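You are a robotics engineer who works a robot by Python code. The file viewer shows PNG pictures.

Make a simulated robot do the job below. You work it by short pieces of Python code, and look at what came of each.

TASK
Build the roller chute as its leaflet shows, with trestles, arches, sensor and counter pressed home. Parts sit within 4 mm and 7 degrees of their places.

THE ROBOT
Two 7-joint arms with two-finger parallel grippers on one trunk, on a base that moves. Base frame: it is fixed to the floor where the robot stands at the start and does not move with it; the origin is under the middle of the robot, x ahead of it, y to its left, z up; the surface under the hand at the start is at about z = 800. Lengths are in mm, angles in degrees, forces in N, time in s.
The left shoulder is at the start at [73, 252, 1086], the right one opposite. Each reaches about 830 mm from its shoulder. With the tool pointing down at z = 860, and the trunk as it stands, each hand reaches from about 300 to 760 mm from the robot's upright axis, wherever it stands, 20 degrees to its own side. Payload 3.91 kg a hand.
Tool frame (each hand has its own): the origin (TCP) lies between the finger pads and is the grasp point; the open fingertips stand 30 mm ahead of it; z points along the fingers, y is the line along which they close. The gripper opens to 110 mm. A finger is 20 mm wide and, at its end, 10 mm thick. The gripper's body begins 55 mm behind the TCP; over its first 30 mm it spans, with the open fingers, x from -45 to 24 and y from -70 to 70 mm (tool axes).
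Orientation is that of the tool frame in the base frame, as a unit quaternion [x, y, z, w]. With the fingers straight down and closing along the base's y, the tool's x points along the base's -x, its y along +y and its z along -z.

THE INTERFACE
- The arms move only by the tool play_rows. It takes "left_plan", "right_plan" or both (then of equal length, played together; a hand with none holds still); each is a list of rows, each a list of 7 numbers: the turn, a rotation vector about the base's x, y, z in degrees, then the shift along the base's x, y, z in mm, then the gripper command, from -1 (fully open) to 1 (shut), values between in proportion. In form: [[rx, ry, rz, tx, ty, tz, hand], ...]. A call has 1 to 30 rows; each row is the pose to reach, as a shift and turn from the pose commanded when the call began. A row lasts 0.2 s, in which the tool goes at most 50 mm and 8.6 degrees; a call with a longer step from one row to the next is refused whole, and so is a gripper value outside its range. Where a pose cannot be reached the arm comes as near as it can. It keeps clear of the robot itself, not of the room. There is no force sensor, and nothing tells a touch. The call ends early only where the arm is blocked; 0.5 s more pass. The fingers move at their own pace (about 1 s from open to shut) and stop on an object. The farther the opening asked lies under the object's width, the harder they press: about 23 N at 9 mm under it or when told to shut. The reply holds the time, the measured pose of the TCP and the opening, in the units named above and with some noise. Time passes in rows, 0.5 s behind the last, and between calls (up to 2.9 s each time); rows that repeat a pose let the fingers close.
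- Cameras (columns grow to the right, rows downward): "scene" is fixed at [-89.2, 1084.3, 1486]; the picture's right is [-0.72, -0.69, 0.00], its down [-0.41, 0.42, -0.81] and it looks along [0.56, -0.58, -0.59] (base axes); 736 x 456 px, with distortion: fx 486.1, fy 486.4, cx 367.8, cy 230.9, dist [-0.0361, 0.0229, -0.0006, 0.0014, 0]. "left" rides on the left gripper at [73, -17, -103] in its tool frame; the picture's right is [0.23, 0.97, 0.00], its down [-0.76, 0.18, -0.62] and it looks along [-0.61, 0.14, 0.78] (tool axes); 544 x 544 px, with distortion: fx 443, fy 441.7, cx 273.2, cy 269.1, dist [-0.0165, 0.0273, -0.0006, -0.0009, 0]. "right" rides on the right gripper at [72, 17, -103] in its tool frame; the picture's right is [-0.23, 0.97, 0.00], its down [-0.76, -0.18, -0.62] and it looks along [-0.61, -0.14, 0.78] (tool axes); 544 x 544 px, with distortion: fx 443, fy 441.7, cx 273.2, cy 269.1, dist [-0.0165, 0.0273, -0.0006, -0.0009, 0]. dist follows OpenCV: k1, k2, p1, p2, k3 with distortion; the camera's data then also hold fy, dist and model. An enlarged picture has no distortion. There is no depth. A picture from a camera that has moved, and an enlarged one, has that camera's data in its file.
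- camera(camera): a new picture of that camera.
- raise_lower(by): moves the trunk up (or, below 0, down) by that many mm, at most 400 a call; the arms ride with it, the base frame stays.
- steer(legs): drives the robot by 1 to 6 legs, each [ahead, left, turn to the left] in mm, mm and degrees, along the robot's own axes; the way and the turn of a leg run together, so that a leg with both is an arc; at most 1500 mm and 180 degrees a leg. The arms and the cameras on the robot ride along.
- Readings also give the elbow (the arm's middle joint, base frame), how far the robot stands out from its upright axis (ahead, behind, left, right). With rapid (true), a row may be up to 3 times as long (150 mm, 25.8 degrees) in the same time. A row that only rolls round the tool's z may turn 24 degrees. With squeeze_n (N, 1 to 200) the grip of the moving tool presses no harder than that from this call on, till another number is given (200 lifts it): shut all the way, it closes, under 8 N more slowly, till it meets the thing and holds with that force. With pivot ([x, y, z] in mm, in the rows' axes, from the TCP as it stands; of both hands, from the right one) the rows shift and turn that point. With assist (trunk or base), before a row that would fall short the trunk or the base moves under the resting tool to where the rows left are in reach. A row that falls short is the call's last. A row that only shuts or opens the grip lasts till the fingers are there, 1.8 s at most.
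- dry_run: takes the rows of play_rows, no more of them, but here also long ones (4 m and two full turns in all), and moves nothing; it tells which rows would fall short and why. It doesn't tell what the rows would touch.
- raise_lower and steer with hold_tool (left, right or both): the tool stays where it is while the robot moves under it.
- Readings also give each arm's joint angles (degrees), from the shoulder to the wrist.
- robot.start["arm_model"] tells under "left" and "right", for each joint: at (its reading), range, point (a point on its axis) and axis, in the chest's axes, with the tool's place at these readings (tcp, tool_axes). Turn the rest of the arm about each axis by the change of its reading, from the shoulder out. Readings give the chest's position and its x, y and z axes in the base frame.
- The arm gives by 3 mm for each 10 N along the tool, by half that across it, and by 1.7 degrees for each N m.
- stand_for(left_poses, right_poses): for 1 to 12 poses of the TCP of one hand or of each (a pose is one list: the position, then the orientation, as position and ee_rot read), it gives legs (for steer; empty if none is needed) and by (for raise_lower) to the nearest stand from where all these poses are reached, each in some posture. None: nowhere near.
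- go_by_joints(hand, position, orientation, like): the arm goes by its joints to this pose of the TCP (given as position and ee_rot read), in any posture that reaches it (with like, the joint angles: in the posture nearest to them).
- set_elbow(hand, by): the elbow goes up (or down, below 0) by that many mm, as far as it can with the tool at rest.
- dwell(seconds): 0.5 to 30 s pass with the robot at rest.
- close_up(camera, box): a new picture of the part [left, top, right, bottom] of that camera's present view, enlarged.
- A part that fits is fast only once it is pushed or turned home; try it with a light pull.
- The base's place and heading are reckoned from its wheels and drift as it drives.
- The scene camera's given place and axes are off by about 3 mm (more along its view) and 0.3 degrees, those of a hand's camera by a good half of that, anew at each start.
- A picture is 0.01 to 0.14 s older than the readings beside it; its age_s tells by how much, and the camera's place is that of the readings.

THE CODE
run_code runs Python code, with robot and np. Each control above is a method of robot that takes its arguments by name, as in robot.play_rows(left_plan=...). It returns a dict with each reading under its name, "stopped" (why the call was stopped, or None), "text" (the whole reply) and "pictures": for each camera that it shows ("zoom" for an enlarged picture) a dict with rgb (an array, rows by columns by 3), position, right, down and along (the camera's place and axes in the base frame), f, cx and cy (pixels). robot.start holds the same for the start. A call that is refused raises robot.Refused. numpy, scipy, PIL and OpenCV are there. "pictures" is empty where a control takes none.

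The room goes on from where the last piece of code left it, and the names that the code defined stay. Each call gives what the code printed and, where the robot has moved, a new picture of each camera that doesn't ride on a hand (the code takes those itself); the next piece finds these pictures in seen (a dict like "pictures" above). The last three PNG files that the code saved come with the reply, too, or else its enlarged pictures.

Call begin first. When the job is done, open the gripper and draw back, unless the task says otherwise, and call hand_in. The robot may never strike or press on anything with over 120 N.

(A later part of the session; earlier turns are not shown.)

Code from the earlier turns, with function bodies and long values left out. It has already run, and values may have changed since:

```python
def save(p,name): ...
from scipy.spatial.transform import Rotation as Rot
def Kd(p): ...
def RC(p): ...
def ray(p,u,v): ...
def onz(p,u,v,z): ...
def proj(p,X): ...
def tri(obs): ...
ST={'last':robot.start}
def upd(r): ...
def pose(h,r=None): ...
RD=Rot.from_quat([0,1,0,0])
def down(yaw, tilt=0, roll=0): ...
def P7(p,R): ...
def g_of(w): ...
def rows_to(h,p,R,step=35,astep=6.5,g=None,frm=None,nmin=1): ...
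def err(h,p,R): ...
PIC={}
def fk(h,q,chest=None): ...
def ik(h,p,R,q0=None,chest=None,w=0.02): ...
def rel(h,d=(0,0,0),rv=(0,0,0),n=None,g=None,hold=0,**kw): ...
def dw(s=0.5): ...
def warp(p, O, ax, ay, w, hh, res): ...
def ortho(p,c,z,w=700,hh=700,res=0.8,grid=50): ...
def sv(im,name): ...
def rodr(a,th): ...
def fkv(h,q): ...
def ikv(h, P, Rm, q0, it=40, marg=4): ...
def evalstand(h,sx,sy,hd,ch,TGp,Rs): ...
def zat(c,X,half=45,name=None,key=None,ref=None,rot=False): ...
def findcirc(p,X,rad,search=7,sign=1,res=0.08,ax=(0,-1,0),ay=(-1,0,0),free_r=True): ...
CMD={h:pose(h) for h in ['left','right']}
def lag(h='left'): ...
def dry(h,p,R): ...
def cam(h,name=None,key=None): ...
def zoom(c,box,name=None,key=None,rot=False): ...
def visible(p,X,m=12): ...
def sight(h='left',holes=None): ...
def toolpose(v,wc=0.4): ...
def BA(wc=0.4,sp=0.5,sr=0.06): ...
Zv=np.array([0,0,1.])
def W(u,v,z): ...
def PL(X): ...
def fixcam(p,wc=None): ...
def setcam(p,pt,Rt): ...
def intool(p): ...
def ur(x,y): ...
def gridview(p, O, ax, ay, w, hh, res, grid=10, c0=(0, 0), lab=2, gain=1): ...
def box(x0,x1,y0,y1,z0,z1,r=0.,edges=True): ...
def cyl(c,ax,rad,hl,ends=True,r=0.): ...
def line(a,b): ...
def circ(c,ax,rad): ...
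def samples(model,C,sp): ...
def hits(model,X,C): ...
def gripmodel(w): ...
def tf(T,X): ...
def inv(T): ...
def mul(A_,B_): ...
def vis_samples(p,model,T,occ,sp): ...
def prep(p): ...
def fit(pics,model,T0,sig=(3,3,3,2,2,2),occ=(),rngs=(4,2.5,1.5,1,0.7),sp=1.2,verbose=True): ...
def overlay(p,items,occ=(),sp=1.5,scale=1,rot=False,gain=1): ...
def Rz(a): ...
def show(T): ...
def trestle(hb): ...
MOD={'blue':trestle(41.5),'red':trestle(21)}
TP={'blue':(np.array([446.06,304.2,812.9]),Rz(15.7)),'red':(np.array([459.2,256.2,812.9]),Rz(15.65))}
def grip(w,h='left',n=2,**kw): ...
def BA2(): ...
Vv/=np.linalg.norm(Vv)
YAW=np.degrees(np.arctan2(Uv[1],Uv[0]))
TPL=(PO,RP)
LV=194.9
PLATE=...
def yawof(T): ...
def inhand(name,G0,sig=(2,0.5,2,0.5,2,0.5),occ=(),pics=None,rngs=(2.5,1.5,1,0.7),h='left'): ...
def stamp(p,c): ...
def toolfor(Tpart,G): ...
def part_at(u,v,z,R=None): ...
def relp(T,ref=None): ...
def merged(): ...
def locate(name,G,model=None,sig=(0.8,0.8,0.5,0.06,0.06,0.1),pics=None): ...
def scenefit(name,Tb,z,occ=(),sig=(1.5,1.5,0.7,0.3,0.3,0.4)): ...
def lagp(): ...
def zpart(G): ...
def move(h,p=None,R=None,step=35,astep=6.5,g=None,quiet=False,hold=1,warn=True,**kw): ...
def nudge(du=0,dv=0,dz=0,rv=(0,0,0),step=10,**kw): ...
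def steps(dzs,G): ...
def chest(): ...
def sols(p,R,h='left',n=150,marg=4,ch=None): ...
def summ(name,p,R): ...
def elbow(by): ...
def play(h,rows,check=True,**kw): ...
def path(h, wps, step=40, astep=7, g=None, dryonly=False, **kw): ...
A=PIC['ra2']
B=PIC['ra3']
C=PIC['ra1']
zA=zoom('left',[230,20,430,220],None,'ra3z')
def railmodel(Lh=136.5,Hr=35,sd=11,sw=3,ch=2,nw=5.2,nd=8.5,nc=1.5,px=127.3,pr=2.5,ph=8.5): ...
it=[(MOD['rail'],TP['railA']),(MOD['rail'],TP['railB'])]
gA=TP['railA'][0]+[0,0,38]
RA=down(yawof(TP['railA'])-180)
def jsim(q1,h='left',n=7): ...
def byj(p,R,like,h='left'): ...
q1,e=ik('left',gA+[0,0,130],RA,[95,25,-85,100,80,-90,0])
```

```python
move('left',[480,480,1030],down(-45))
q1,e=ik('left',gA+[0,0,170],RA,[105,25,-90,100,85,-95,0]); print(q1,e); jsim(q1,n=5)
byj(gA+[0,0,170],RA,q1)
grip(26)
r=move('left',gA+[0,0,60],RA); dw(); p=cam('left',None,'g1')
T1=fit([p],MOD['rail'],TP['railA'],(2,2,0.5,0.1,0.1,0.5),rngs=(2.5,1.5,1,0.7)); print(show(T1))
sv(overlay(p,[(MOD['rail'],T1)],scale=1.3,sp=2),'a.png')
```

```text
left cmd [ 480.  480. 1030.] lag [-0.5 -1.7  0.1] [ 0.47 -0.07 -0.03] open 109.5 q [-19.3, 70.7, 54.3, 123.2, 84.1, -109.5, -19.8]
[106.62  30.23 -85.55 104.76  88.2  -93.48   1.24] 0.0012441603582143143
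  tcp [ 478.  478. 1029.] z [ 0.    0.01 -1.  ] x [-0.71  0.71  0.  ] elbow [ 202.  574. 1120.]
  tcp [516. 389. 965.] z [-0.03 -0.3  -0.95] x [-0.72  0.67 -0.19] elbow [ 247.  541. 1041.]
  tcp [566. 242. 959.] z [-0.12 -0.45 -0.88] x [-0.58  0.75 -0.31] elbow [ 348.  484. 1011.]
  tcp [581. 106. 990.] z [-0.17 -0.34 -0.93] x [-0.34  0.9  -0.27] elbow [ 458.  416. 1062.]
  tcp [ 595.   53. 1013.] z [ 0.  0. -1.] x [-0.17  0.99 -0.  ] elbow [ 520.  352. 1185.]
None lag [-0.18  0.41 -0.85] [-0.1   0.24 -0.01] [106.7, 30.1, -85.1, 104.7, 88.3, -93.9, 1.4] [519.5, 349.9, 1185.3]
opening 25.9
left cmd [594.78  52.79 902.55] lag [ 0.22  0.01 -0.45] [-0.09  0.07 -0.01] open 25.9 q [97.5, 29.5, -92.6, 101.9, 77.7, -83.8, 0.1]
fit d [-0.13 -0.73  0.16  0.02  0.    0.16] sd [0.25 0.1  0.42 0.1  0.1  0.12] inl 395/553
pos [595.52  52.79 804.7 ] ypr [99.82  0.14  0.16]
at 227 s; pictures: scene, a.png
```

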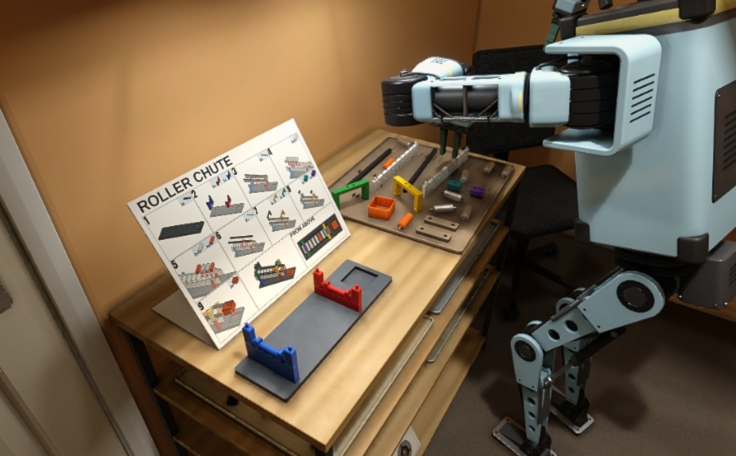

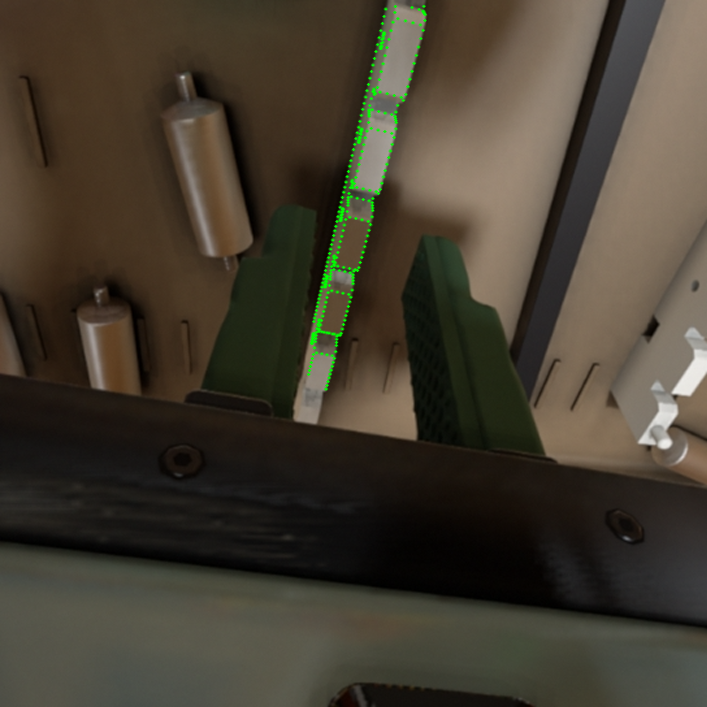

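```python
gA=np.array([595.3,52.8,804.4+38]); RA=down(99.72-180)
move('left',gA,RA,step=15); grip(0,n=3); dw()
move('left',gA+[0,0,6],RA,step=3,quiet=True); move('left',gA+[0,0,125],RA,step=25); dw()
G,qs=inhand('rail',(np.array([0,0,38.]),RD),sig=(0.7,0.3,1,0.3,0.4,0.3),pics=[cam('left'),zoom('left',[220,0,420,200])])
sv(np.hstack([overlay(q,[(MOD['rail'],G)]) for q in qs]),'a.png')
# rail frame on the chute: x towards -V (downhill), so the hand keeps its turn
SL=6.0
RR=Rz(-90)*Rot.from_euler('y',SL,degrees=True); print(RR.as_matrix())
def railpose(u,dz=0,dv=0): 
    n=RR.apply([0,0,1]); c=np.array([u,LV/2+dv,(25.5+46)/2+dz])+n*(4.5-8.5); return part_at(*c,RR)
Tt=toolfor(railpose(31.5,75),G); print(Tt[0])
print(path('left',[([530,330,970],down(-79)),Tt],dryonly=True))
```

```text
left cmd [595.3  52.8 842.4] lag [-0.7 -0.6 -0.2] [-0.1   0.24 -0.06] open 25.9 q [91.8, 28.0, -95.0, 97.2, 72.4, -78.9, -1.5]
opening 7.6
left cmd [595.3  52.8 967.4] lag [-0.7  0.3 -0.2] [-0.1   0.24 -0.06] open 7.6 q [103.3, 30.1, -88.8, 104.1, 84.2, -89.3, 0.9]
fit d [-0.35 -0.01  0.16 -0.05 -0.03 -0.  ] sd [0.3  0.15 0.69 0.21 0.36 0.19] inl 363/457
in hand [ 0.35 -0.01 37.84] [ 0.05 -0.03  0.  ]
[[ 0.    1.    0.  ]
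 [-0.99  0.   -0.1 ]
 [-0.1   0.    0.99]]
[449.02 721.91 958.92]
every row is in reach
at 233 s; pictures: scene, a.png
```

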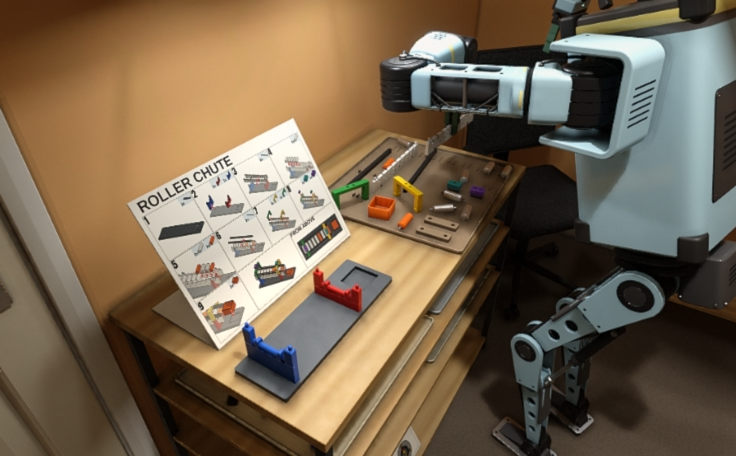

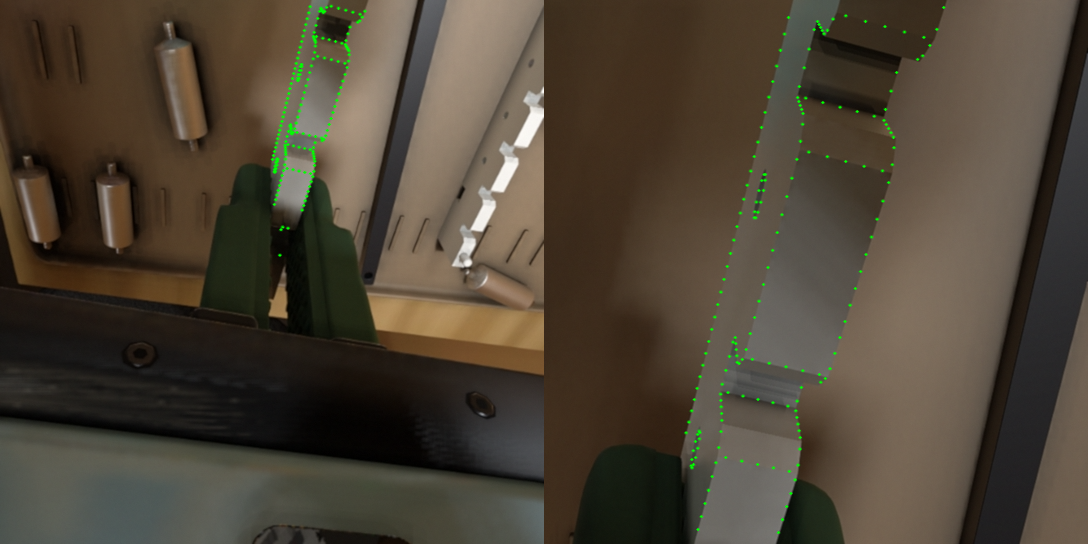

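```python
path('left',[([530,330,970],down(-79)),Tt],step=35)
move('left',*toolfor(railpose(30.5,38),G),step=15); dw()
def shifted(m,d):
    out=[]
    for P in m:
        Q=dict(P)
        for k in {'b':('lo','hi'),'c':('c',),'l':('a','b'),'o':('c',)}[P['t']]: Q[k]=P[k]+np.array(d,float)
        out.append(Q)
    return out
ZO=-1.0
def occl(m): return [dict(P,e=False) for P in m if P['t']=='b']
BASE=[P for P in PLATE if P['t']=='l']+shifted(MOD['red'][:-2],(0,0,0))+shifted(MOD['blue'][:-2],(0,LV,0))
r_,p=locate('rail',G,BASE)
Tb=mul(p['tool'],G); z=zoom('scene',[215,255,385,385],None,'h1s'); T=scenefit('rail',Tb,z,[(BASE,TPL)])
print('ideal',*relp(railpose(30.5,38)))
sv(overlay(p,[(MOD['rail'],Tb),(BASE,TPL)]),'a.png'); sv(overlay(z,[(MOD['rail'],Tb),(BASE,TPL)],[(gripmodel(12),p['tool'])],sp=3,gain=1.3),'b.png')
```

```text
left cmd [449.02 721.91 958.92] lag [-2.12  0.39 -0.22] [-0.26  0.11 -0.11] open 7.6 q [99.5, 107.3, -92.6, 82.8, 88.7, -77.6, -94.4] elbow [177.2, 583.9, 1208.2]
left cmd [448.04 721.7  921.92] lag [-0.14 -0.6  -0.72] [-0.19  0.2  -0.04] open 7.6 q [97.6, 105.6, -97.9, 81.4, 90.2, -70.6, -94.0]
fit d [ 0.65  0.03  0.06  0.   -0.   -0.01] sd [0.18 0.64 0.35 0.06 0.06 0.09] inl 163/218
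by readings [31.23 97.64 69.42] [  4.61   4.71 -89.89] | by hand cam [30.56 97.62 69.36] [  4.6    4.7  -89.88]
fit d [ 0.18 -0.23 -0.04 -0.06  0.05  0.01] sd [0.6  0.48 0.58 0.23 0.17 0.14] inl 556/640
by scene [31.   97.46 69.36] [  4.6    4.79 -89.88]
ideal [30.5  97.87 69.77] [  4.71   4.71 -89.91]
at 240 s; pictures: scene, a.png, b.png
```

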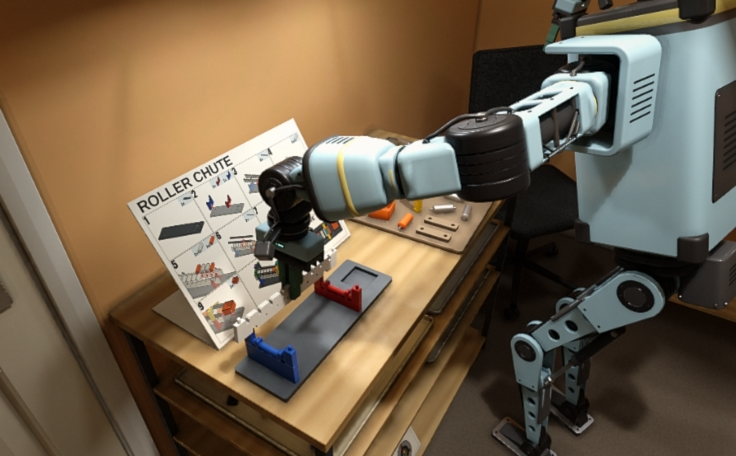

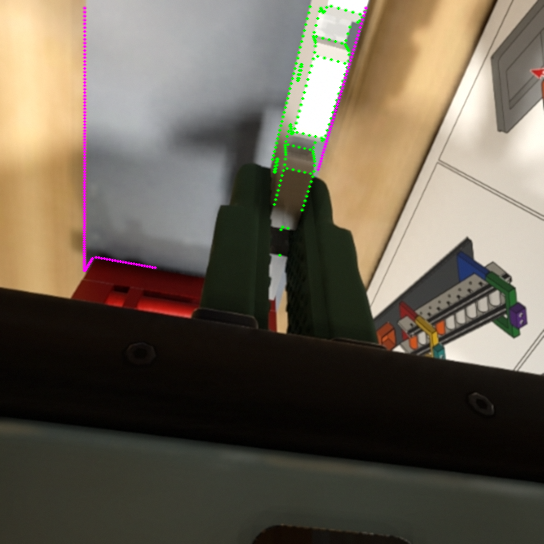

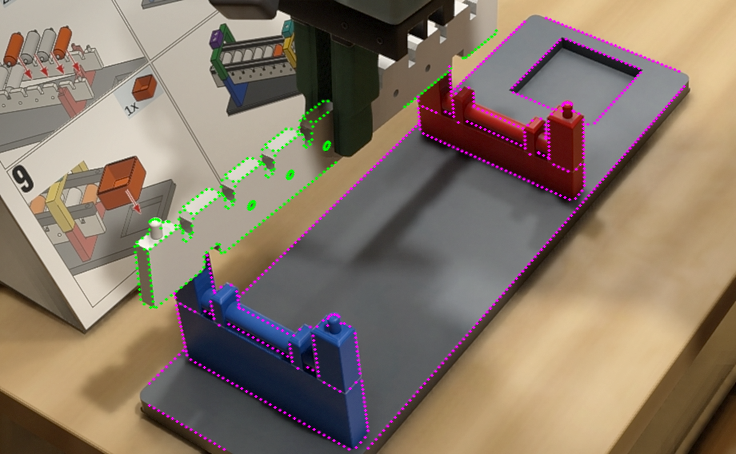

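```python
def goto_part(Tp,G,step=8,rep=True):
    move('left',*toolfor(Tp,G),step=step,quiet=True,warn=False)
    if rep:
        a,b=zpart(G); print('meas',a,'cmd',b,*lagp())
goto_part(railpose(30.5,22),G)
goto_part(railpose(32.6,22),G); r_,p=locate('rail',G,BASE)
for dz in (18,14,9,5,2,0,-2,-3.5):
    goto_part(railpose(32.6,dz),G,step=4)
    if lagp()[0][2]>2.6: break
r_,p=locate('rail',G,BASE); print('ideal',*relp(railpose(32.5,0)))
Tb=mul(p['tool'],G); z=zoom('scene',[215,255,385,385],None,'h1s'); T=scenefit('rail',Tb,z,[(BASE,TPL)])
sv(overlay(z,[(MOD['rail'],Tb),(BASE,TPL)],[(gripmodel(12),p['tool'])],sp=4,gain=1.3),'b.png')
```

```text
meas [30.59 98.02 53.02] cmd [30.5  97.87 53.77] [-0.1   1.15 -1.82] [-0.14  0.23 -0.04]
meas [32.39 98.14 53.37] cmd [32.6  97.87 53.77] [-0.8   1.46 -0.82] [-0.14  0.23 -0.04]
fit d [-0.07 -0.   -0.18 -0.   -0.    0.03] sd [0.19 0.8  0.32 0.06 0.06 0.09] inl 163/163
by readings [32.39 98.14 53.37] [  4.62   4.8  -89.82] | by hand cam [32.51 98.13 53.55] [  4.62   4.8  -89.85]
meas [32.49 98.07 49.87] cmd [32.6  97.87 49.77] [0.3  0.4  0.48] [-0.14  0.23 -0.04]
meas [32.49 97.7  45.73] cmd [32.6  97.87 45.77] [-0.44  0.77 -0.32] [-0.14  0.23 -0.04]
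meas [32.57 97.67 40.96] cmd [32.6  97.87 40.77] [-0.71  0.01  0.08] [-0.14  0.23 -0.04]
meas [32.68 97.61 36.95] cmd [32.6  97.87 36.77] [0.26 0.21 0.28] [-0.14  0.23 -0.04]
meas [32.5  97.82 34.24] cmd [32.6  97.87 33.77] [-0.81  0.03  1.38] [-0.07  0.15 -0.04]
meas [32.55 97.64 34.5 ] cmd [32.6  97.87 31.77] [-0.83 -0.07  3.28] [-0.07  0.15 -0.04]
fit d [ 0.04 -0.   -0.09 -0.   -0.    0.01] sd [0.19 0.8  0.3  0.06 0.06 0.09] inl 148/148
by readings [32.55 97.64 34.5 ] [  4.7    4.87 -89.89] | by hand cam [32.54 97.63 34.6 ] [  4.7    4.87 -89.9 ]
ideal [32.5  97.87 31.77] [  4.71   4.71 -89.91]
fit d [ 0.47  0.16  0.11 -0.08  0.02  0.07] sd [0.6  0.48 0.59 0.23 0.2  0.16] inl 492/563
by scene [32.71 97.16 34.56] [  4.65   4.94 -89.81]
at 248 s; pictures: scene, b.png
```

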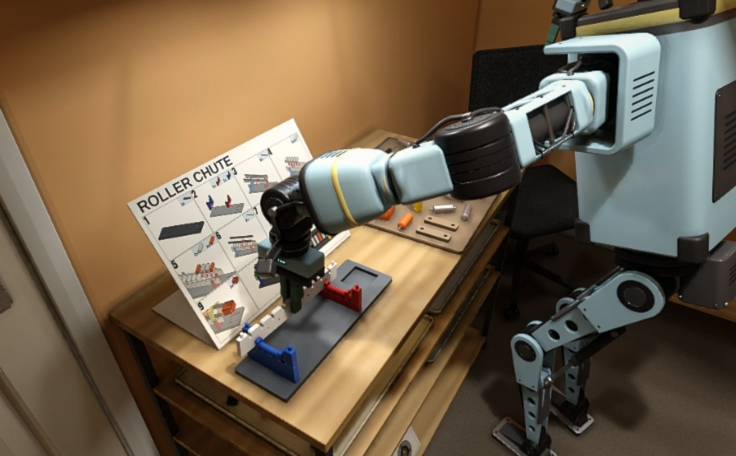

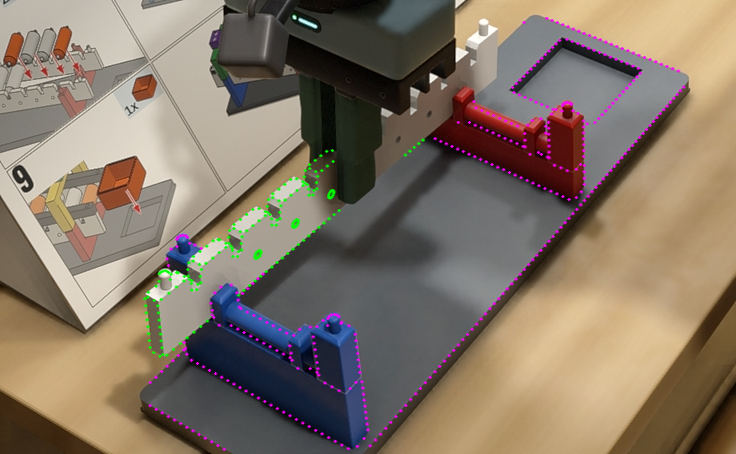

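```python
nudge(0,0,2.3); grip(24); nudge(0,0,70,step=20); grip(110)
move('left',W(-70,150,130),down(YAW-15,-25)); dw(); p=cam('left','l.png','v1')
z=zat('left',W(32,LV,50),50,None,'v1z',ref=p)
Tr=fit([p,z],MOD['rail'],railpose(32.5,2.7),(1,1,1,0.2,0.3,0.2),[(BASE,TPL)],rngs=(2,1.2,0.8)); print(*relp(Tr))
sv(np.hstack([z['rgb'][::-1,::-1],overlay(z,[(MOD['rail'],Tr),(BASE,TPL)],rot=True)]),'a.png')
```

```text
opening 23.9
opening 110.0
left cmd [337.84 755.42 944.55] lag [-0.04 -0.62 -0.25] [ 0.06 -0.07 -0.24] open 110.0 q [110.3, 130.1, -104.1, 83.2, 111.0, -58.8, -50.4]
fit d [ 0.15 -0.6   0.12  0.04  0.09 -0.02] sd [0.11 0.37 0.25 0.19 0.13 0.17] inl 695/977
[31.9  97.71 34.57] [  4.81   4.75 -89.93]
at 256 s; pictures: scene, l.png, a.png
```

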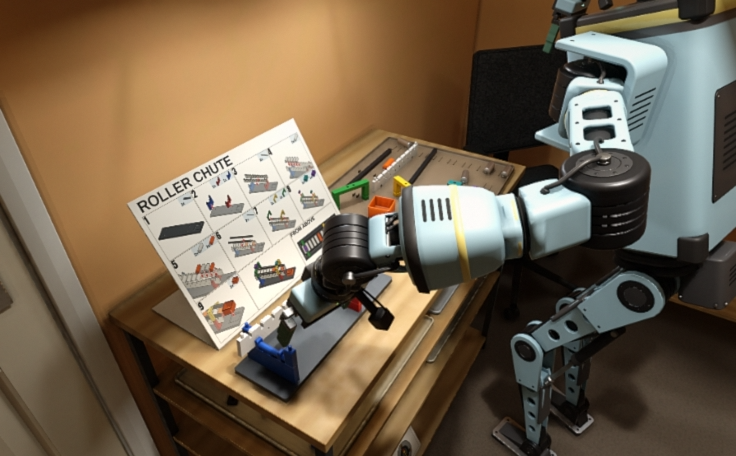

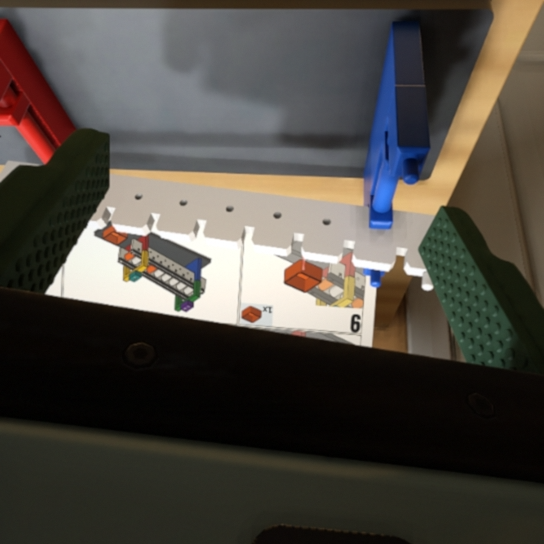

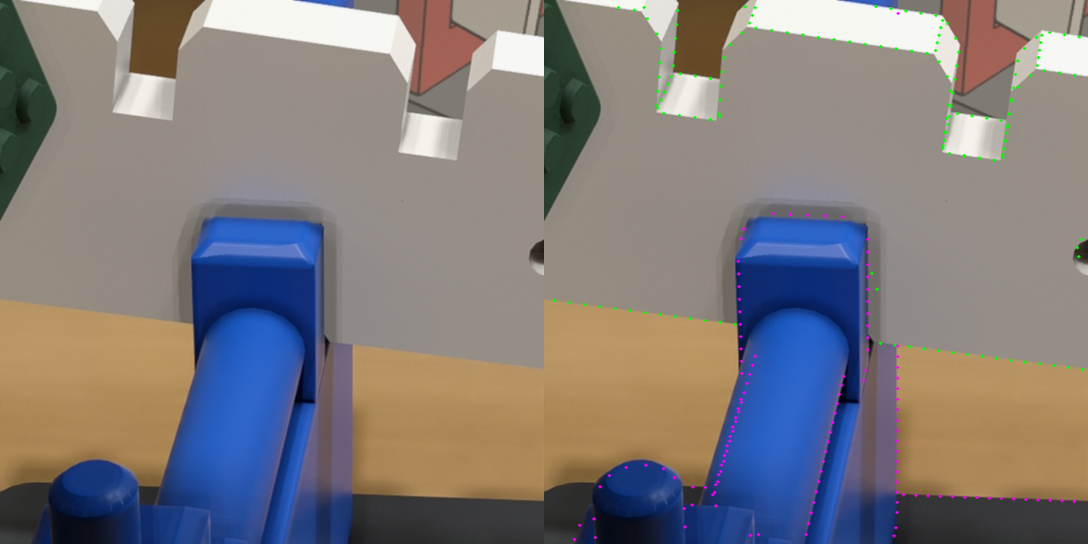

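```python
z=PIC['v1z']
im1=gridview(z,W(21,LV,52),-Vv,Zv,400,440,0.07,2,(0,52),2,1.3)
Of=tf(Tr,[-98,-4,20]); 
im2=gridview(z,Of,Tr[1].apply([1,0,0]),Tr[1].apply([0,0,1]),640,440,0.09,2,(-98,20),2,1)
sv(np.hstack([im1,im2]),'a.png')
```

```text
at 256 s; pictures: a.png
```

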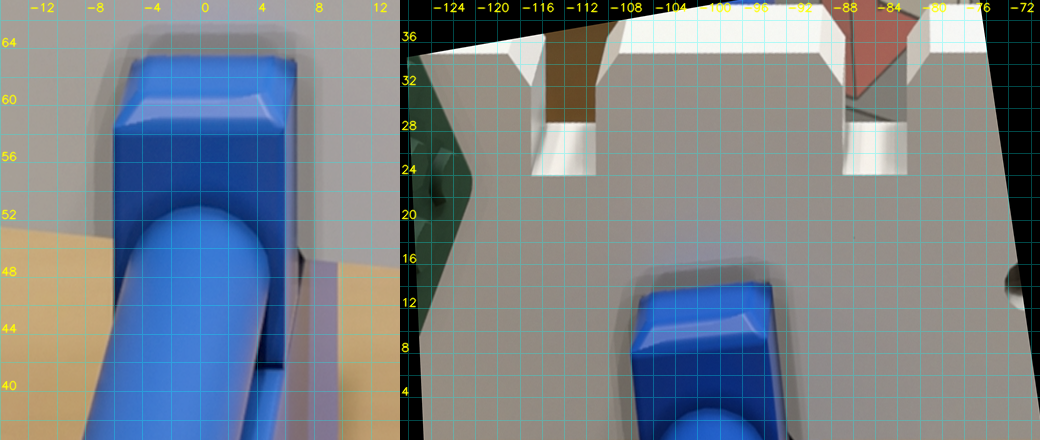

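```python
def trestle(hb):
    m=[box(-53,53,-6,6,0,hb,0.3),cyl((0,0,hb+6.5),0,5,37,False)]
    for s_ in (-1,1): m+=[box(s_*37,s_*53,-6,6,hb,hb+34.5,1.2),box(s_*21,s_*28,-6,6,hb,hb+18.3,1.2),cyl((s_*46,0,hb+38.75),2,3,4.25,True,1.2)]
    return m
MOD['blue']=trestle(41.5); MOD['red']=trestle(21)
BASE=[P for P in PLATE if P['t']=='l']+shifted(MOD['red'],(0,0,0))+shifted(MOD['blue'],(0,LV,0))
def railpose(u,dz=0,dv=0): return part_at(u,97.7+dv,34.5+dz,RR)
gB=TP['railB'][0]+[0,0,38]; RB=down(yawof(TP['railB'])-180)
path('left',[(W(-20,60,160),down(-30)),([540,330,970],down(-70))])
path('left',[(gB+[0,0,70],RB)]); grip(30); dw(); p=cam('left',None,'g1')
T1=fit([p],MOD['rail'],TP['railB'],(2,2,0.5,0.1,0.1,1),rngs=(2.5,1.5,1,0.7)); print(show(T1))
sv(overlay(p,[(MOD['rail'],T1)],scale=1.3,sp=2),'a.png')
sv(gridview(p,tf(T1,[0,0,10]),T1[1].apply([-1,0,0]),T1[1].apply([0,-1,0]),700,500,0.25,10,(0,0),2,1.2),'b.png')
```

```text
left cmd [540. 330. 970.] lag [-1.6 -1.1 -0.9] [ 0.03 -0.16 -0.05] open 110.0 q [91.0, 79.1, -77.5, 125.2, 83.8, -87.2, -17.0] elbow [333.8, 556.9, 1178.1]
left cmd [716.26 132.45 911.95] lag [-0.96 -0.65  0.15] [ 0.16  0.02 -0.01] open 110.0 q [95.4, 31.3, -83.9, 77.8, 78.5, -86.3, -22.4] elbow [510.7, 361.6, 1129.1]
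opening 30.2
fit d [ 0.44  0.55  0.13  0.01  0.   -0.15] sd [0.25 0.1  0.44 0.1  0.1  0.11] inl 392/631
pos [715.62 132.74 804.08] ypr [104.08  -0.06  -0.12]
at 264 s; pictures: scene, a.png, b.png
```

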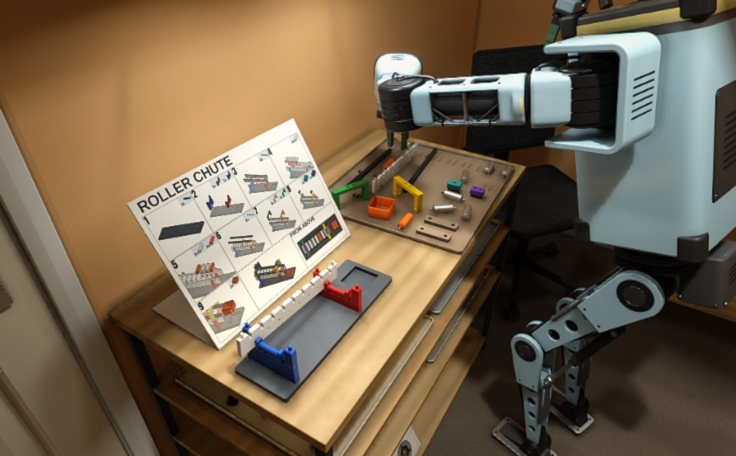

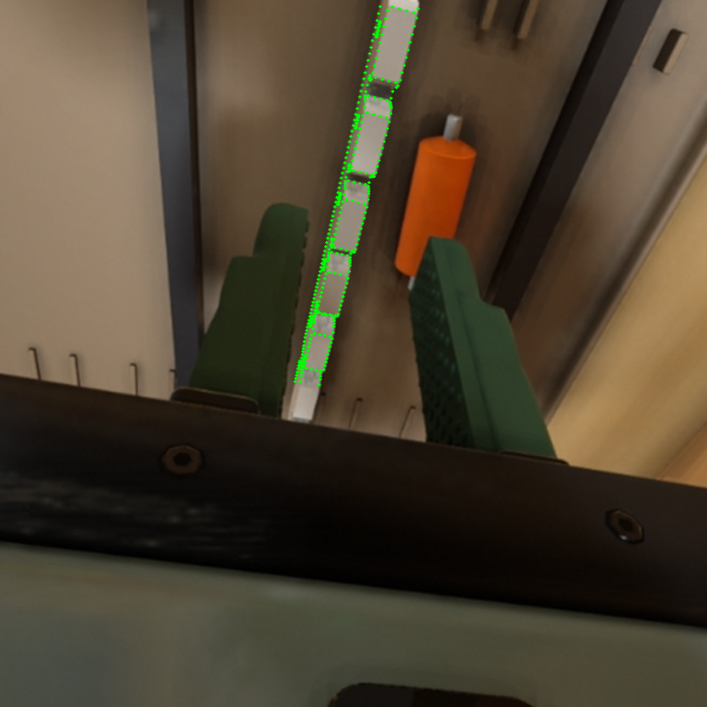

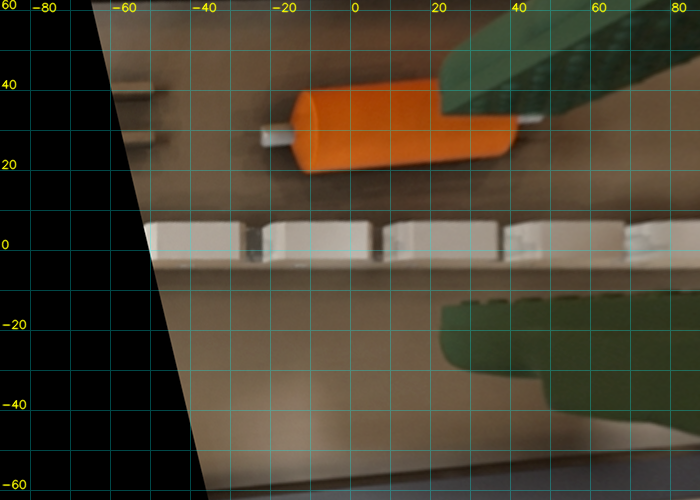

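```python
grip(15)
gB=np.array([715.9,132.6,804.0+42]); RB=down(104.1-180)
move('left',gB+[0,0,28],RB,step=20,quiet=True); dw(); p=cam('left')
T1=fit([p],MOD['rail'],T1,(2,2,0.5,0.1,0.1,1),rngs=(2.5,1.5,1,0.7)); print(show(T1), 'in tool',mul(inv(p['tool']),T1)[0])
assert abs(mul(inv(p['tool']),T1)[0][1])<1.2
move('left',gB,RB,step=10); grip(0,n=3); dw()
move('left',gB+[0,0,6],RB,step=3,quiet=True); move('left',gB+[0,0,125],RB,step=25); dw()
G,qs=inhand('rail',(np.array([0,0,42.]),RD),sig=(0.7,0.3,1,0.3,0.4,0.3),pics=[cam('left'),zoom('left',[220,0,420,200])])
Tt=toolfor(railpose(-30.5,75),G)
path('left',[([530,330,975],down(-79)),Tt],step=35)
move('left',*toolfor(railpose(-30.5,36),G),step=15); dw()
r_,p=locate('rail',G,BASE)
Tb=mul(p['tool'],G); z=zoom('scene',[215,255,385,385],None,'h1s'); T=scenefit('rail',Tb,z,[(BASE,TPL)])
print('ideal',*relp(railpose(-30.5,36)))
sv(overlay(z,[(MOD['rail'],Tb),(BASE,TPL)],[(gripmodel(12),p['tool'])],sp=4,gain=1.3),'b.png')
```

```text
opening 14.7
fit d [ 0.78 -0.19  0.1   0.01 -0.    0.21] sd [0.24 0.13 0.46 0.1  0.1  0.2 ] inl 250/302
pos [715.61 133.55 804.18] ypr [104.28  -0.06  -0.11] in tool [ 0.58 -0.45 69.64]
left cmd [715.9 132.6 846. ] lag [ 0.3 -0.6 -1.5] [0.23 0.11 0.12] open 14.7 q [89.4, 29.1, -85.1, 72.7, 74.5, -80.2, -24.5]
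opening 7.6
left cmd [715.9 132.6 971. ] lag [-0.8 -0.1  0.2] [0.23 0.11 0.12] open 7.6 q [101.4, 32.6, -82.4, 80.8, 82.4, -91.9, -21.0]
fit d [-0.79 -0.01  0.45 -0.12 -0.09 -0.01] sd [0.3  0.14 0.66 0.2  0.36 0.19] inl 420/455
in hand [ 0.79 -0.01 41.55] [ 0.12 -0.09  0.01]
left cmd [388.62 707.65 965.28] lag [-0.22  2.15 -0.28] [-0.04 -0.22  0.02] open 7.6 q [91.7, 117.9, -90.0, 94.2, 91.1, -72.8, -93.3] elbow [116.9, 571.0, 1237.4]
left cmd [388.62 707.65 926.28] lag [-0.02 -0.05 -0.18] [0.33 0.06 0.03] open 7.6 q [92.6, 115.9, -96.7, 93.3, 89.8, -66.9, -92.2]
fit d [ 0.13 -0.    0.    0.   -0.   -0.01] sd [0.24 0.8  0.48 0.06 0.06 0.1 ] inl 77/178
by readings [-30.09  97.56  70.64] [  4.95   4.81 -89.86] | by hand cam [-30.23  97.56  70.64] [  4.95   4.81 -89.85]
fit d [0.78 0.19 0.2  0.   0.01 0.11] sd [0.63 0.43 0.59 0.22 0.2  0.15] inl 528/590
by scene [-29.9   96.76  70.76] [  4.96   4.81 -89.74]
ideal [-30.5  97.7  70.5] [  4.71   4.71 -89.91]
at 277 s; pictures: scene, b.png
```

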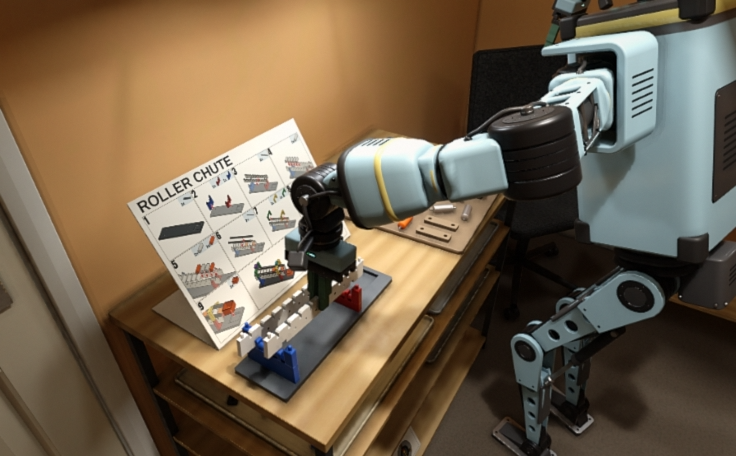

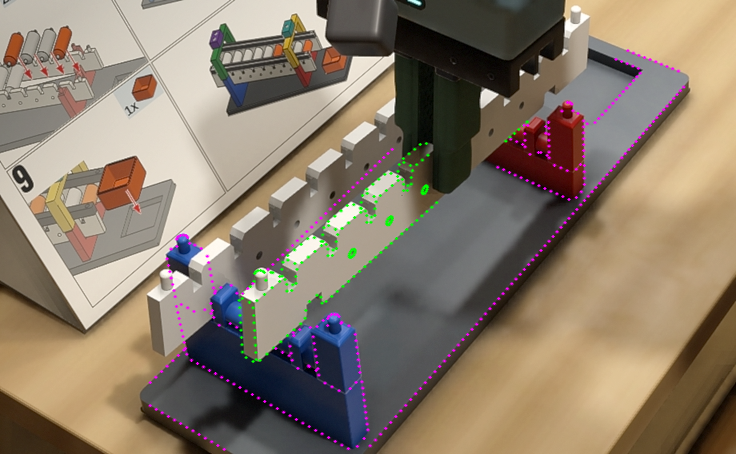

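```python
goto_part(railpose(-30.7,19),G)
goto_part(railpose(-32.9,19),G); r_,p=locate('rail',G,BASE)
for dz in (15,11,7,3,0,-2,-3.5):
    goto_part(railpose(-32.8,dz),G,step=4)
    if lagp()[0][2]>2.6: break
r_,p=locate('rail',G,BASE); print('ideal',*relp(railpose(-32.5,0)))
Tb=mul(p['tool'],G); z=zoom('scene',[215,255,385,385],None,'h1s'); T=scenefit('rail',Tb,z,[(BASE,TPL)])
sv(overlay(z,[(MOD['rail'],Tb),(BASE,TPL)],[(gripmodel(12),p['tool']),(MOD['rail'],railpose(32.5))],sp=4,gain=1.3),'b.png')
```

```text
meas [-30.65  98.18  52.83] cmd [-30.7  97.7  53.5] [-0.06  0.31 -1.58] [ 0.25 -0.08  0.03]
meas [-32.44  97.66  52.94] cmd [-32.9  97.7  53.5] [ 0.   -0.56 -1.68] [ 0.32 -0.16 -0.14]
fit d [-0.45 -0.    0.02  0.   -0.    0.01] sd [0.25 0.8  0.49 0.06 0.06 0.1 ] inl 64/176
by readings [-32.44  97.66  52.94] [  5.05   4.85 -89.86] | by hand cam [-31.97  97.67  52.92] [  5.05   4.85 -89.87]
meas [-32.31  98.18  49.15] cmd [-32.8  97.7  49.5] [-0.28  1.43 -0.18] [ 0.25 -0.07 -0.13]
meas [-32.17  96.86  45.66] cmd [-32.8  97.7  45.5] [ 0.1  -1.52  0.32] [ 0.16 -0.14 -0.14]
meas [-31.88  97.64  41.12] cmd [-32.8  97.7  41.5] [ 1.3  -0.25 -0.58] [ 0.25 -0.07 -0.13]
meas [-32.27  97.89  37.42] cmd [-32.8  97.7  37.5] [1.04 0.42 0.22] [ 0.25 -0.07 -0.13]
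meas [-31.78  97.56  33.86] cmd [-32.8  97.7  34.5] [ 1.56  0.   -1.58] [ 0.25 -0.07 -0.13]
meas [-31.84  97.76  33.08] cmd [-32.8  97.7  32.5] [1.6  0.2  0.12] [ 0.16 -0.14 -0.14]
meas [-32.09  98.03  33.86] cmd [-32.8  97.7  31. ] [-0.11  0.78  2.52] [-0.   -0.13  0.03]
fit d [-0.19 -0.   -0.   -0.    0.    0.  ] sd [0.24 0.8  0.45 0.06 0.06 0.1 ] inl 68/161
by readings [-32.09  98.03  33.86] [  4.95   4.72 -89.86] | by hand cam [-31.89  98.03  33.87] [  4.95   4.72 -89.86]
ideal [-32.5  97.7  34.5] [  4.71   4.71 -89.91]
fit d [ 1.24  0.6   0.38 -0.08  0.01  0.1 ] sd [0.62 0.42 0.6  0.23 0.21 0.15] inl 475/550
by scene [-31.49  96.76  34.11] [  4.9    4.78 -89.75]
at 287 s; pictures: scene, b.png
```

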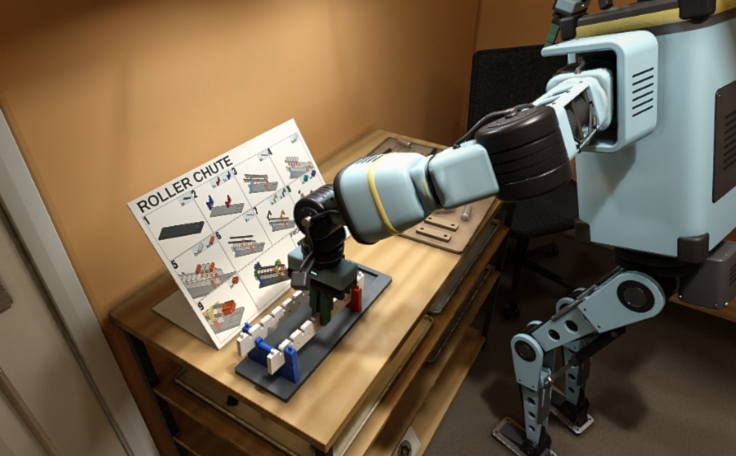

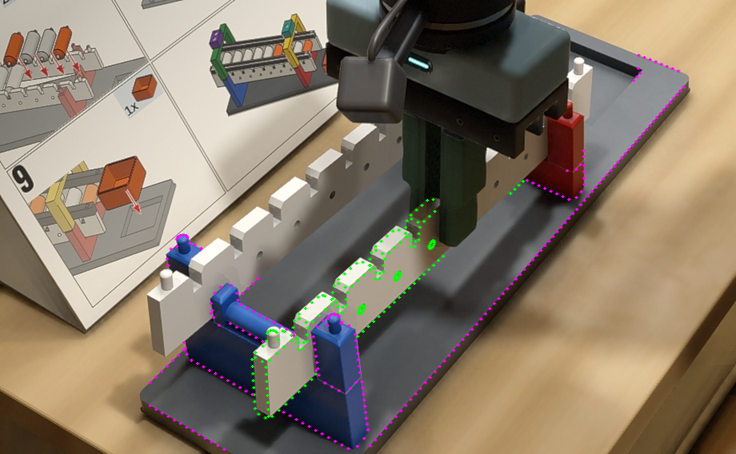

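```python
nudge(0.7,0,2.5); grip(24); nudge(0,0,70,step=20); grip(110)
vs=[]
for p_,R_ in [(W(0,170,160),down(YAW,5)),(W(0,30,150),down(YAW,5))]:
    move('left',p_,R_,quiet=True); dw(); vs.append(cam('left'))
RAILS={'f':railpose(32.3),'n':railpose(-32.3,-0.4)}
for v in vs:
    Tv=fit([v],BASE,TPL,(0.6,0.6,0.6,0.05,0.05,0.05),[(MOD['rail'],RAILS[k]) for k in RAILS],rngs=(1.5,1,0.8))
    setcam(v,*mul(mul(TPL,inv(Tv)),v['tool']))
for k,o in ('fn','nf'):
    RAILS[k]=fit(vs,MOD['rail'],RAILS[k],(1,1,1,0.5,0.3,0.3),[(BASE,TPL),(MOD['rail'],RAILS[o])],rngs=(1.5,1,0.8)); print(k,*relp(RAILS[k]))
sv(np.hstack([overlay(v,[(MOD['rail'],RAILS['f']),(MOD['rail'],RAILS['n'])],[(BASE,TPL)],sp=2.5)[:340] for v in vs]),'a.png')
path('left',[([500,330,970],down(0)),([500,190,960],down(0,10))]); dw(); p=cam('left','l.png','ro1')
```

```text
opening 23.6
opening 109.6
fit d [-0.38 -0.61 -0.17 -0.   -0.    0.01] sd [0.21 0.14 0.5  0.05 0.05 0.05] inl 335/487
fit d [ 0.26  0.34  0.18  0.01 -0.    0.01] sd [0.13 0.11 0.29 0.05 0.05 0.04] inl 379/612
fit d [ 0.15 -0.32  0.16  0.05 -0.01  0.06] sd [0.12 0.2  0.43 0.23 0.21 0.09] inl 923/1307
f [31.98 97.54 34.64] [  4.75   4.66 -89.85]
fit d [ 0.28  0.16  0.79 -0.2   0.01  0.1 ] sd [0.12 0.08 0.33 0.16 0.21 0.04] inl 1158/1537
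n [-32.14  97.34  34.85] [  4.56   4.87 -89.8 ]
left cmd [500. 190. 960.] lag [0.3 0.3 1.2] [-0.1   0.21  0.12] open 109.6 q [92.6, 56.2, -80.5, 126.9, 89.7, -94.1, 77.6] elbow [435.5, 483.8, 1143.3]
at 301 s; pictures: scene, a.png, l.png
```

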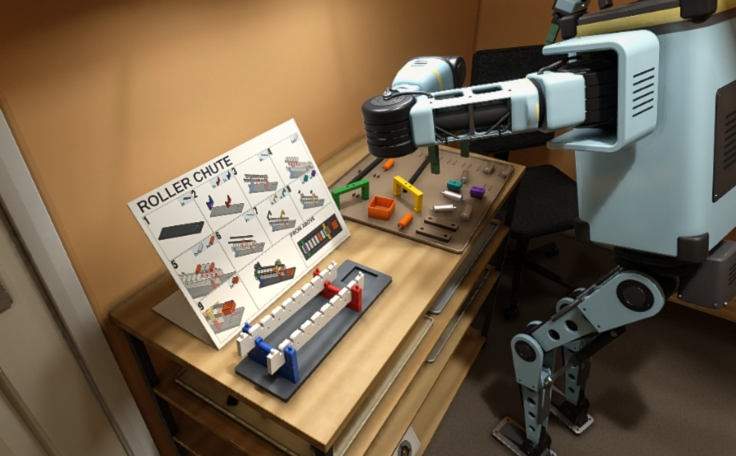

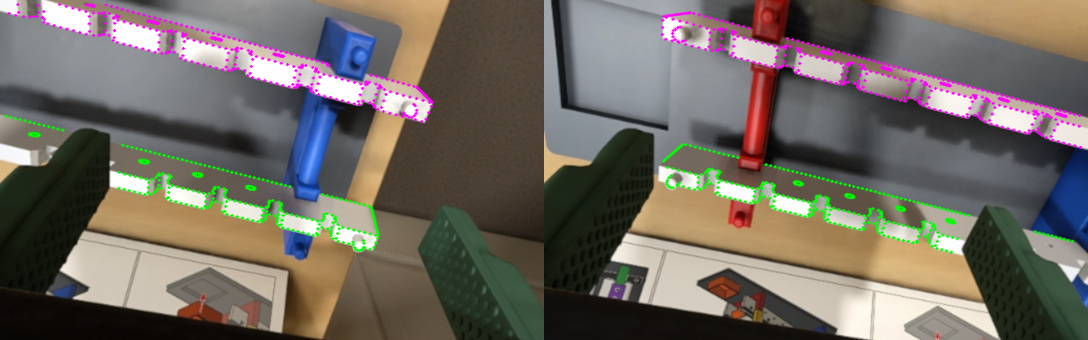

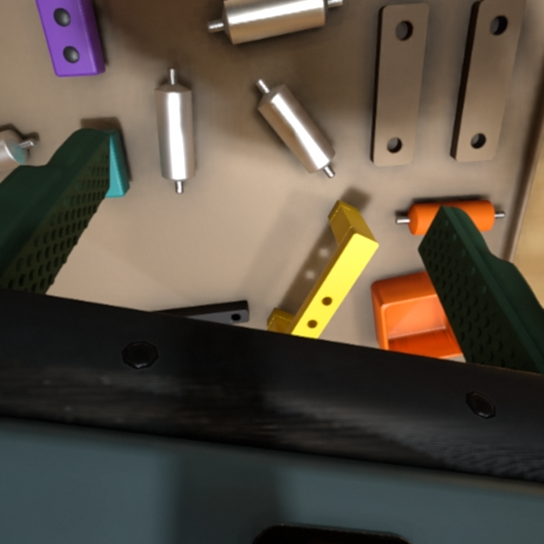

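```python
p=PIC['ro1']; a=onz(p,172,72,814); b=onz(p,179,190,814); c=(a+b)/2; d=(b-a)/np.linalg.norm(b-a); print(c,np.degrees(np.arctan2(d[1],d[0])))
z=zat('left',c,75,None,'ro1z',ref=p)
sv(gridview(z,c,d,np.cross(Zv,d),900,360,0.1,2,(0,0),2,1.1),'a.png')
```

```text
[509.93 139.08 814.  ] 10.394666072216696
at 301 s; pictures: a.png
```

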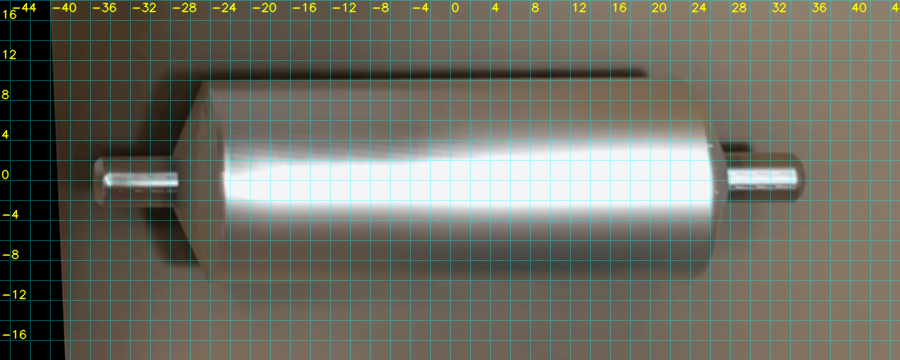

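```python
MOD['roller']=[cyl((0,0,0),0,10,24,False)]+[circ((s_*24.15,0,0),0,10.05) for s_ in (-1,1)]+[cyl((s_*31.6,0,0),0,2.5,3.9,True,0.6) for s_ in (-1,1)]+[cyl((s_*25,0,0),0,6,1,False) for s_ in (-1,1)]
def from_ends(p,a,b,z):
    a=onz(p,*a,z); b=onz(p,*b,z); d=b-a; y=np.degrees(np.arctan2(d[1],d[0]))
    y=(y+110)%180-110
    return ((a+b)/2,Rz(y))
p=PIC['ro1']
RO={'g3':from_ends(p,(172,72),(179,190),814),'g4':from_ends(p,(261,82),(331,174),814),'g5':from_ends(p,(210,26),(341,0),814),'o2':from_ends(p,(397,220),(504,214),814)}
RO['g2']=from_ends(PIC['ra2'],(84,79),(218,56),814)
for k in ('g3','g4','g5','o2'):
    RO[k]=fit([p]+([PIC['ro1z']] if k=='g3' else []),MOD['roller'],RO[k],(2,2,0.3,0,0.1,2),rngs=(2,1.2,0.8)); print(k,show(RO[k]))
print(show(RO['g2']))
HG=25.5
def hover(name,T,hg,up=55,w=28,sig=(3,3,0.3,0,0.1,3),rngs=(3,2,1.2,0.8),half=110,via=()):
    R=down(yawof(T)); path('left',list(via)+[(T[0]+[0,0,hg+up+25],R),(T[0]+[0,0,hg+up],R)],g=g_of(70)); dw()
    p=cam('left'); z=zat('left',T[0],half,ref=p)
    T1=fit([z],MOD[name],T,sig,rngs=rngs); print(show(T1))
    return T1,overlay(z,[(MOD[name],T1)],sp=2,gain=1.2)
T1,im=hover('roller',RO['g3'],HG); sv(im,'a.png')
```

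```text
fit d [-0.61  0.02 -0.01 -0.    0.    0.45] sd [0.2  0.12 0.29 0.   0.1  0.32] inl 211/364
g3 pos [509.33 139.   813.99] ypr [10.85  0.    0.  ]
fit d [-0.64 -0.45 -0.02  0.    0.    0.11] sd [0.3  0.19 0.3  0.   0.1  0.62] inl 116/182
g4 pos [492.3  206.3  813.98] ypr [51.82  0.    0.  ]
fit d [ 0.34 -0.09 -0.   -0.    0.    0.73] sd [0.26 0.16 0.3  0.   0.1  0.46] inl 88/102
g5 pos [438.08 180.7  814.  ] ypr [-66.5   0.    0. ]
fit d [ 0.99  0.24 -0.01  0.   -0.   -0.05] sd [0.35 0.3  0.3  0.   0.1  0.73] inl 71/129
o2 pos [524.12 316.34 813.99] ypr [-74.52  -0.     0.  ]
pos [548.09  29.81 814.  ] ypr [-62.72   0.     0.  ]
left cmd [509.33 139.   894.49] lag [1.57 0.1  1.31] [-0.03  0.34 -0.18] open 69.9 q [87.9, 47.3, -87.3, 125.8, 70.4, -87.7, 96.3] elbow [460.1, 441.0, 1108.6]
fit d [ 0.28 -0.56 -0.   -0.    0.    0.03] sd [0.23 0.11 0.29 0.   0.1  0.34] inl 150/182
pos [509.71 138.5  813.98] ypr [10.88  0.    0.  ]
at 303 s; pictures: scene, a.png
```

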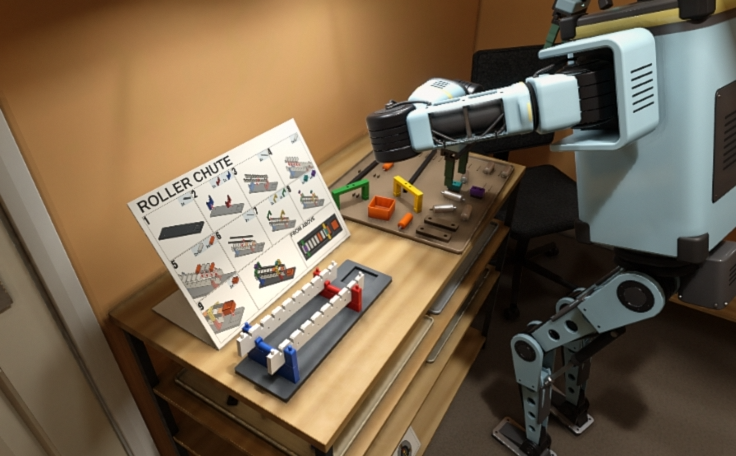

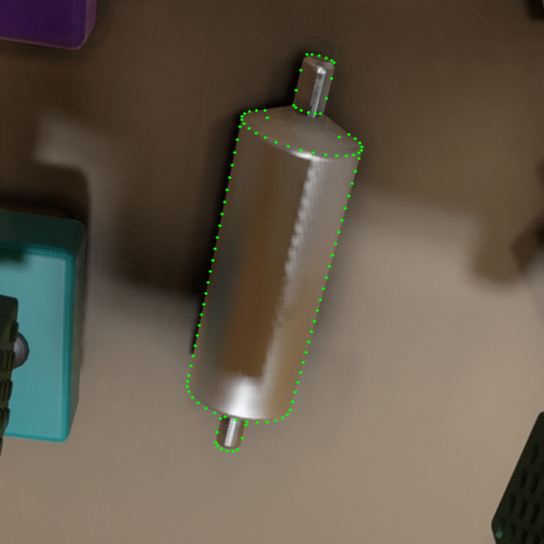

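```python
RO['g3']=T1
pc=cam('left',None,'ro2')
print(tri([(PIC['ra2'],300,102),(PIC['ra3'],289,20)]))
X,_=tri([(PIC['ra2'],300,102),(PIC['ra3'],289,20)])
ax=Rz(10).apply([1,0,0]); ay=Rz(10).apply([0,1,0])
Xp=(onz(PIC['ro1'],63,18,X[2])+onz(PIC['ro1'],71,55,X[2]))/2; print(Xp)
sv(np.hstack([gridview(PIC['ra3'],X,ax,ay,340,340,0.16,5,(0,0),2,1.2),gridview(PIC['ro1'],Xp,ax,ay,340,340,0.16,5,(0,0),2,1.2),gridview(PIC['ra2'],X-18*ax-[0,0,10],-ay,Zv,340,340,0.16,5,(0,-10),2,1.2)]),'a.png')
print(tf(inv(T1),X))
```

```text
(array([533.38, 101.22, 828.79]), [0.08, 0.08])
[471.31  84.1  828.79]
[ 16.2  -41.08  14.81]
at 303 s; pictures: a.png
```

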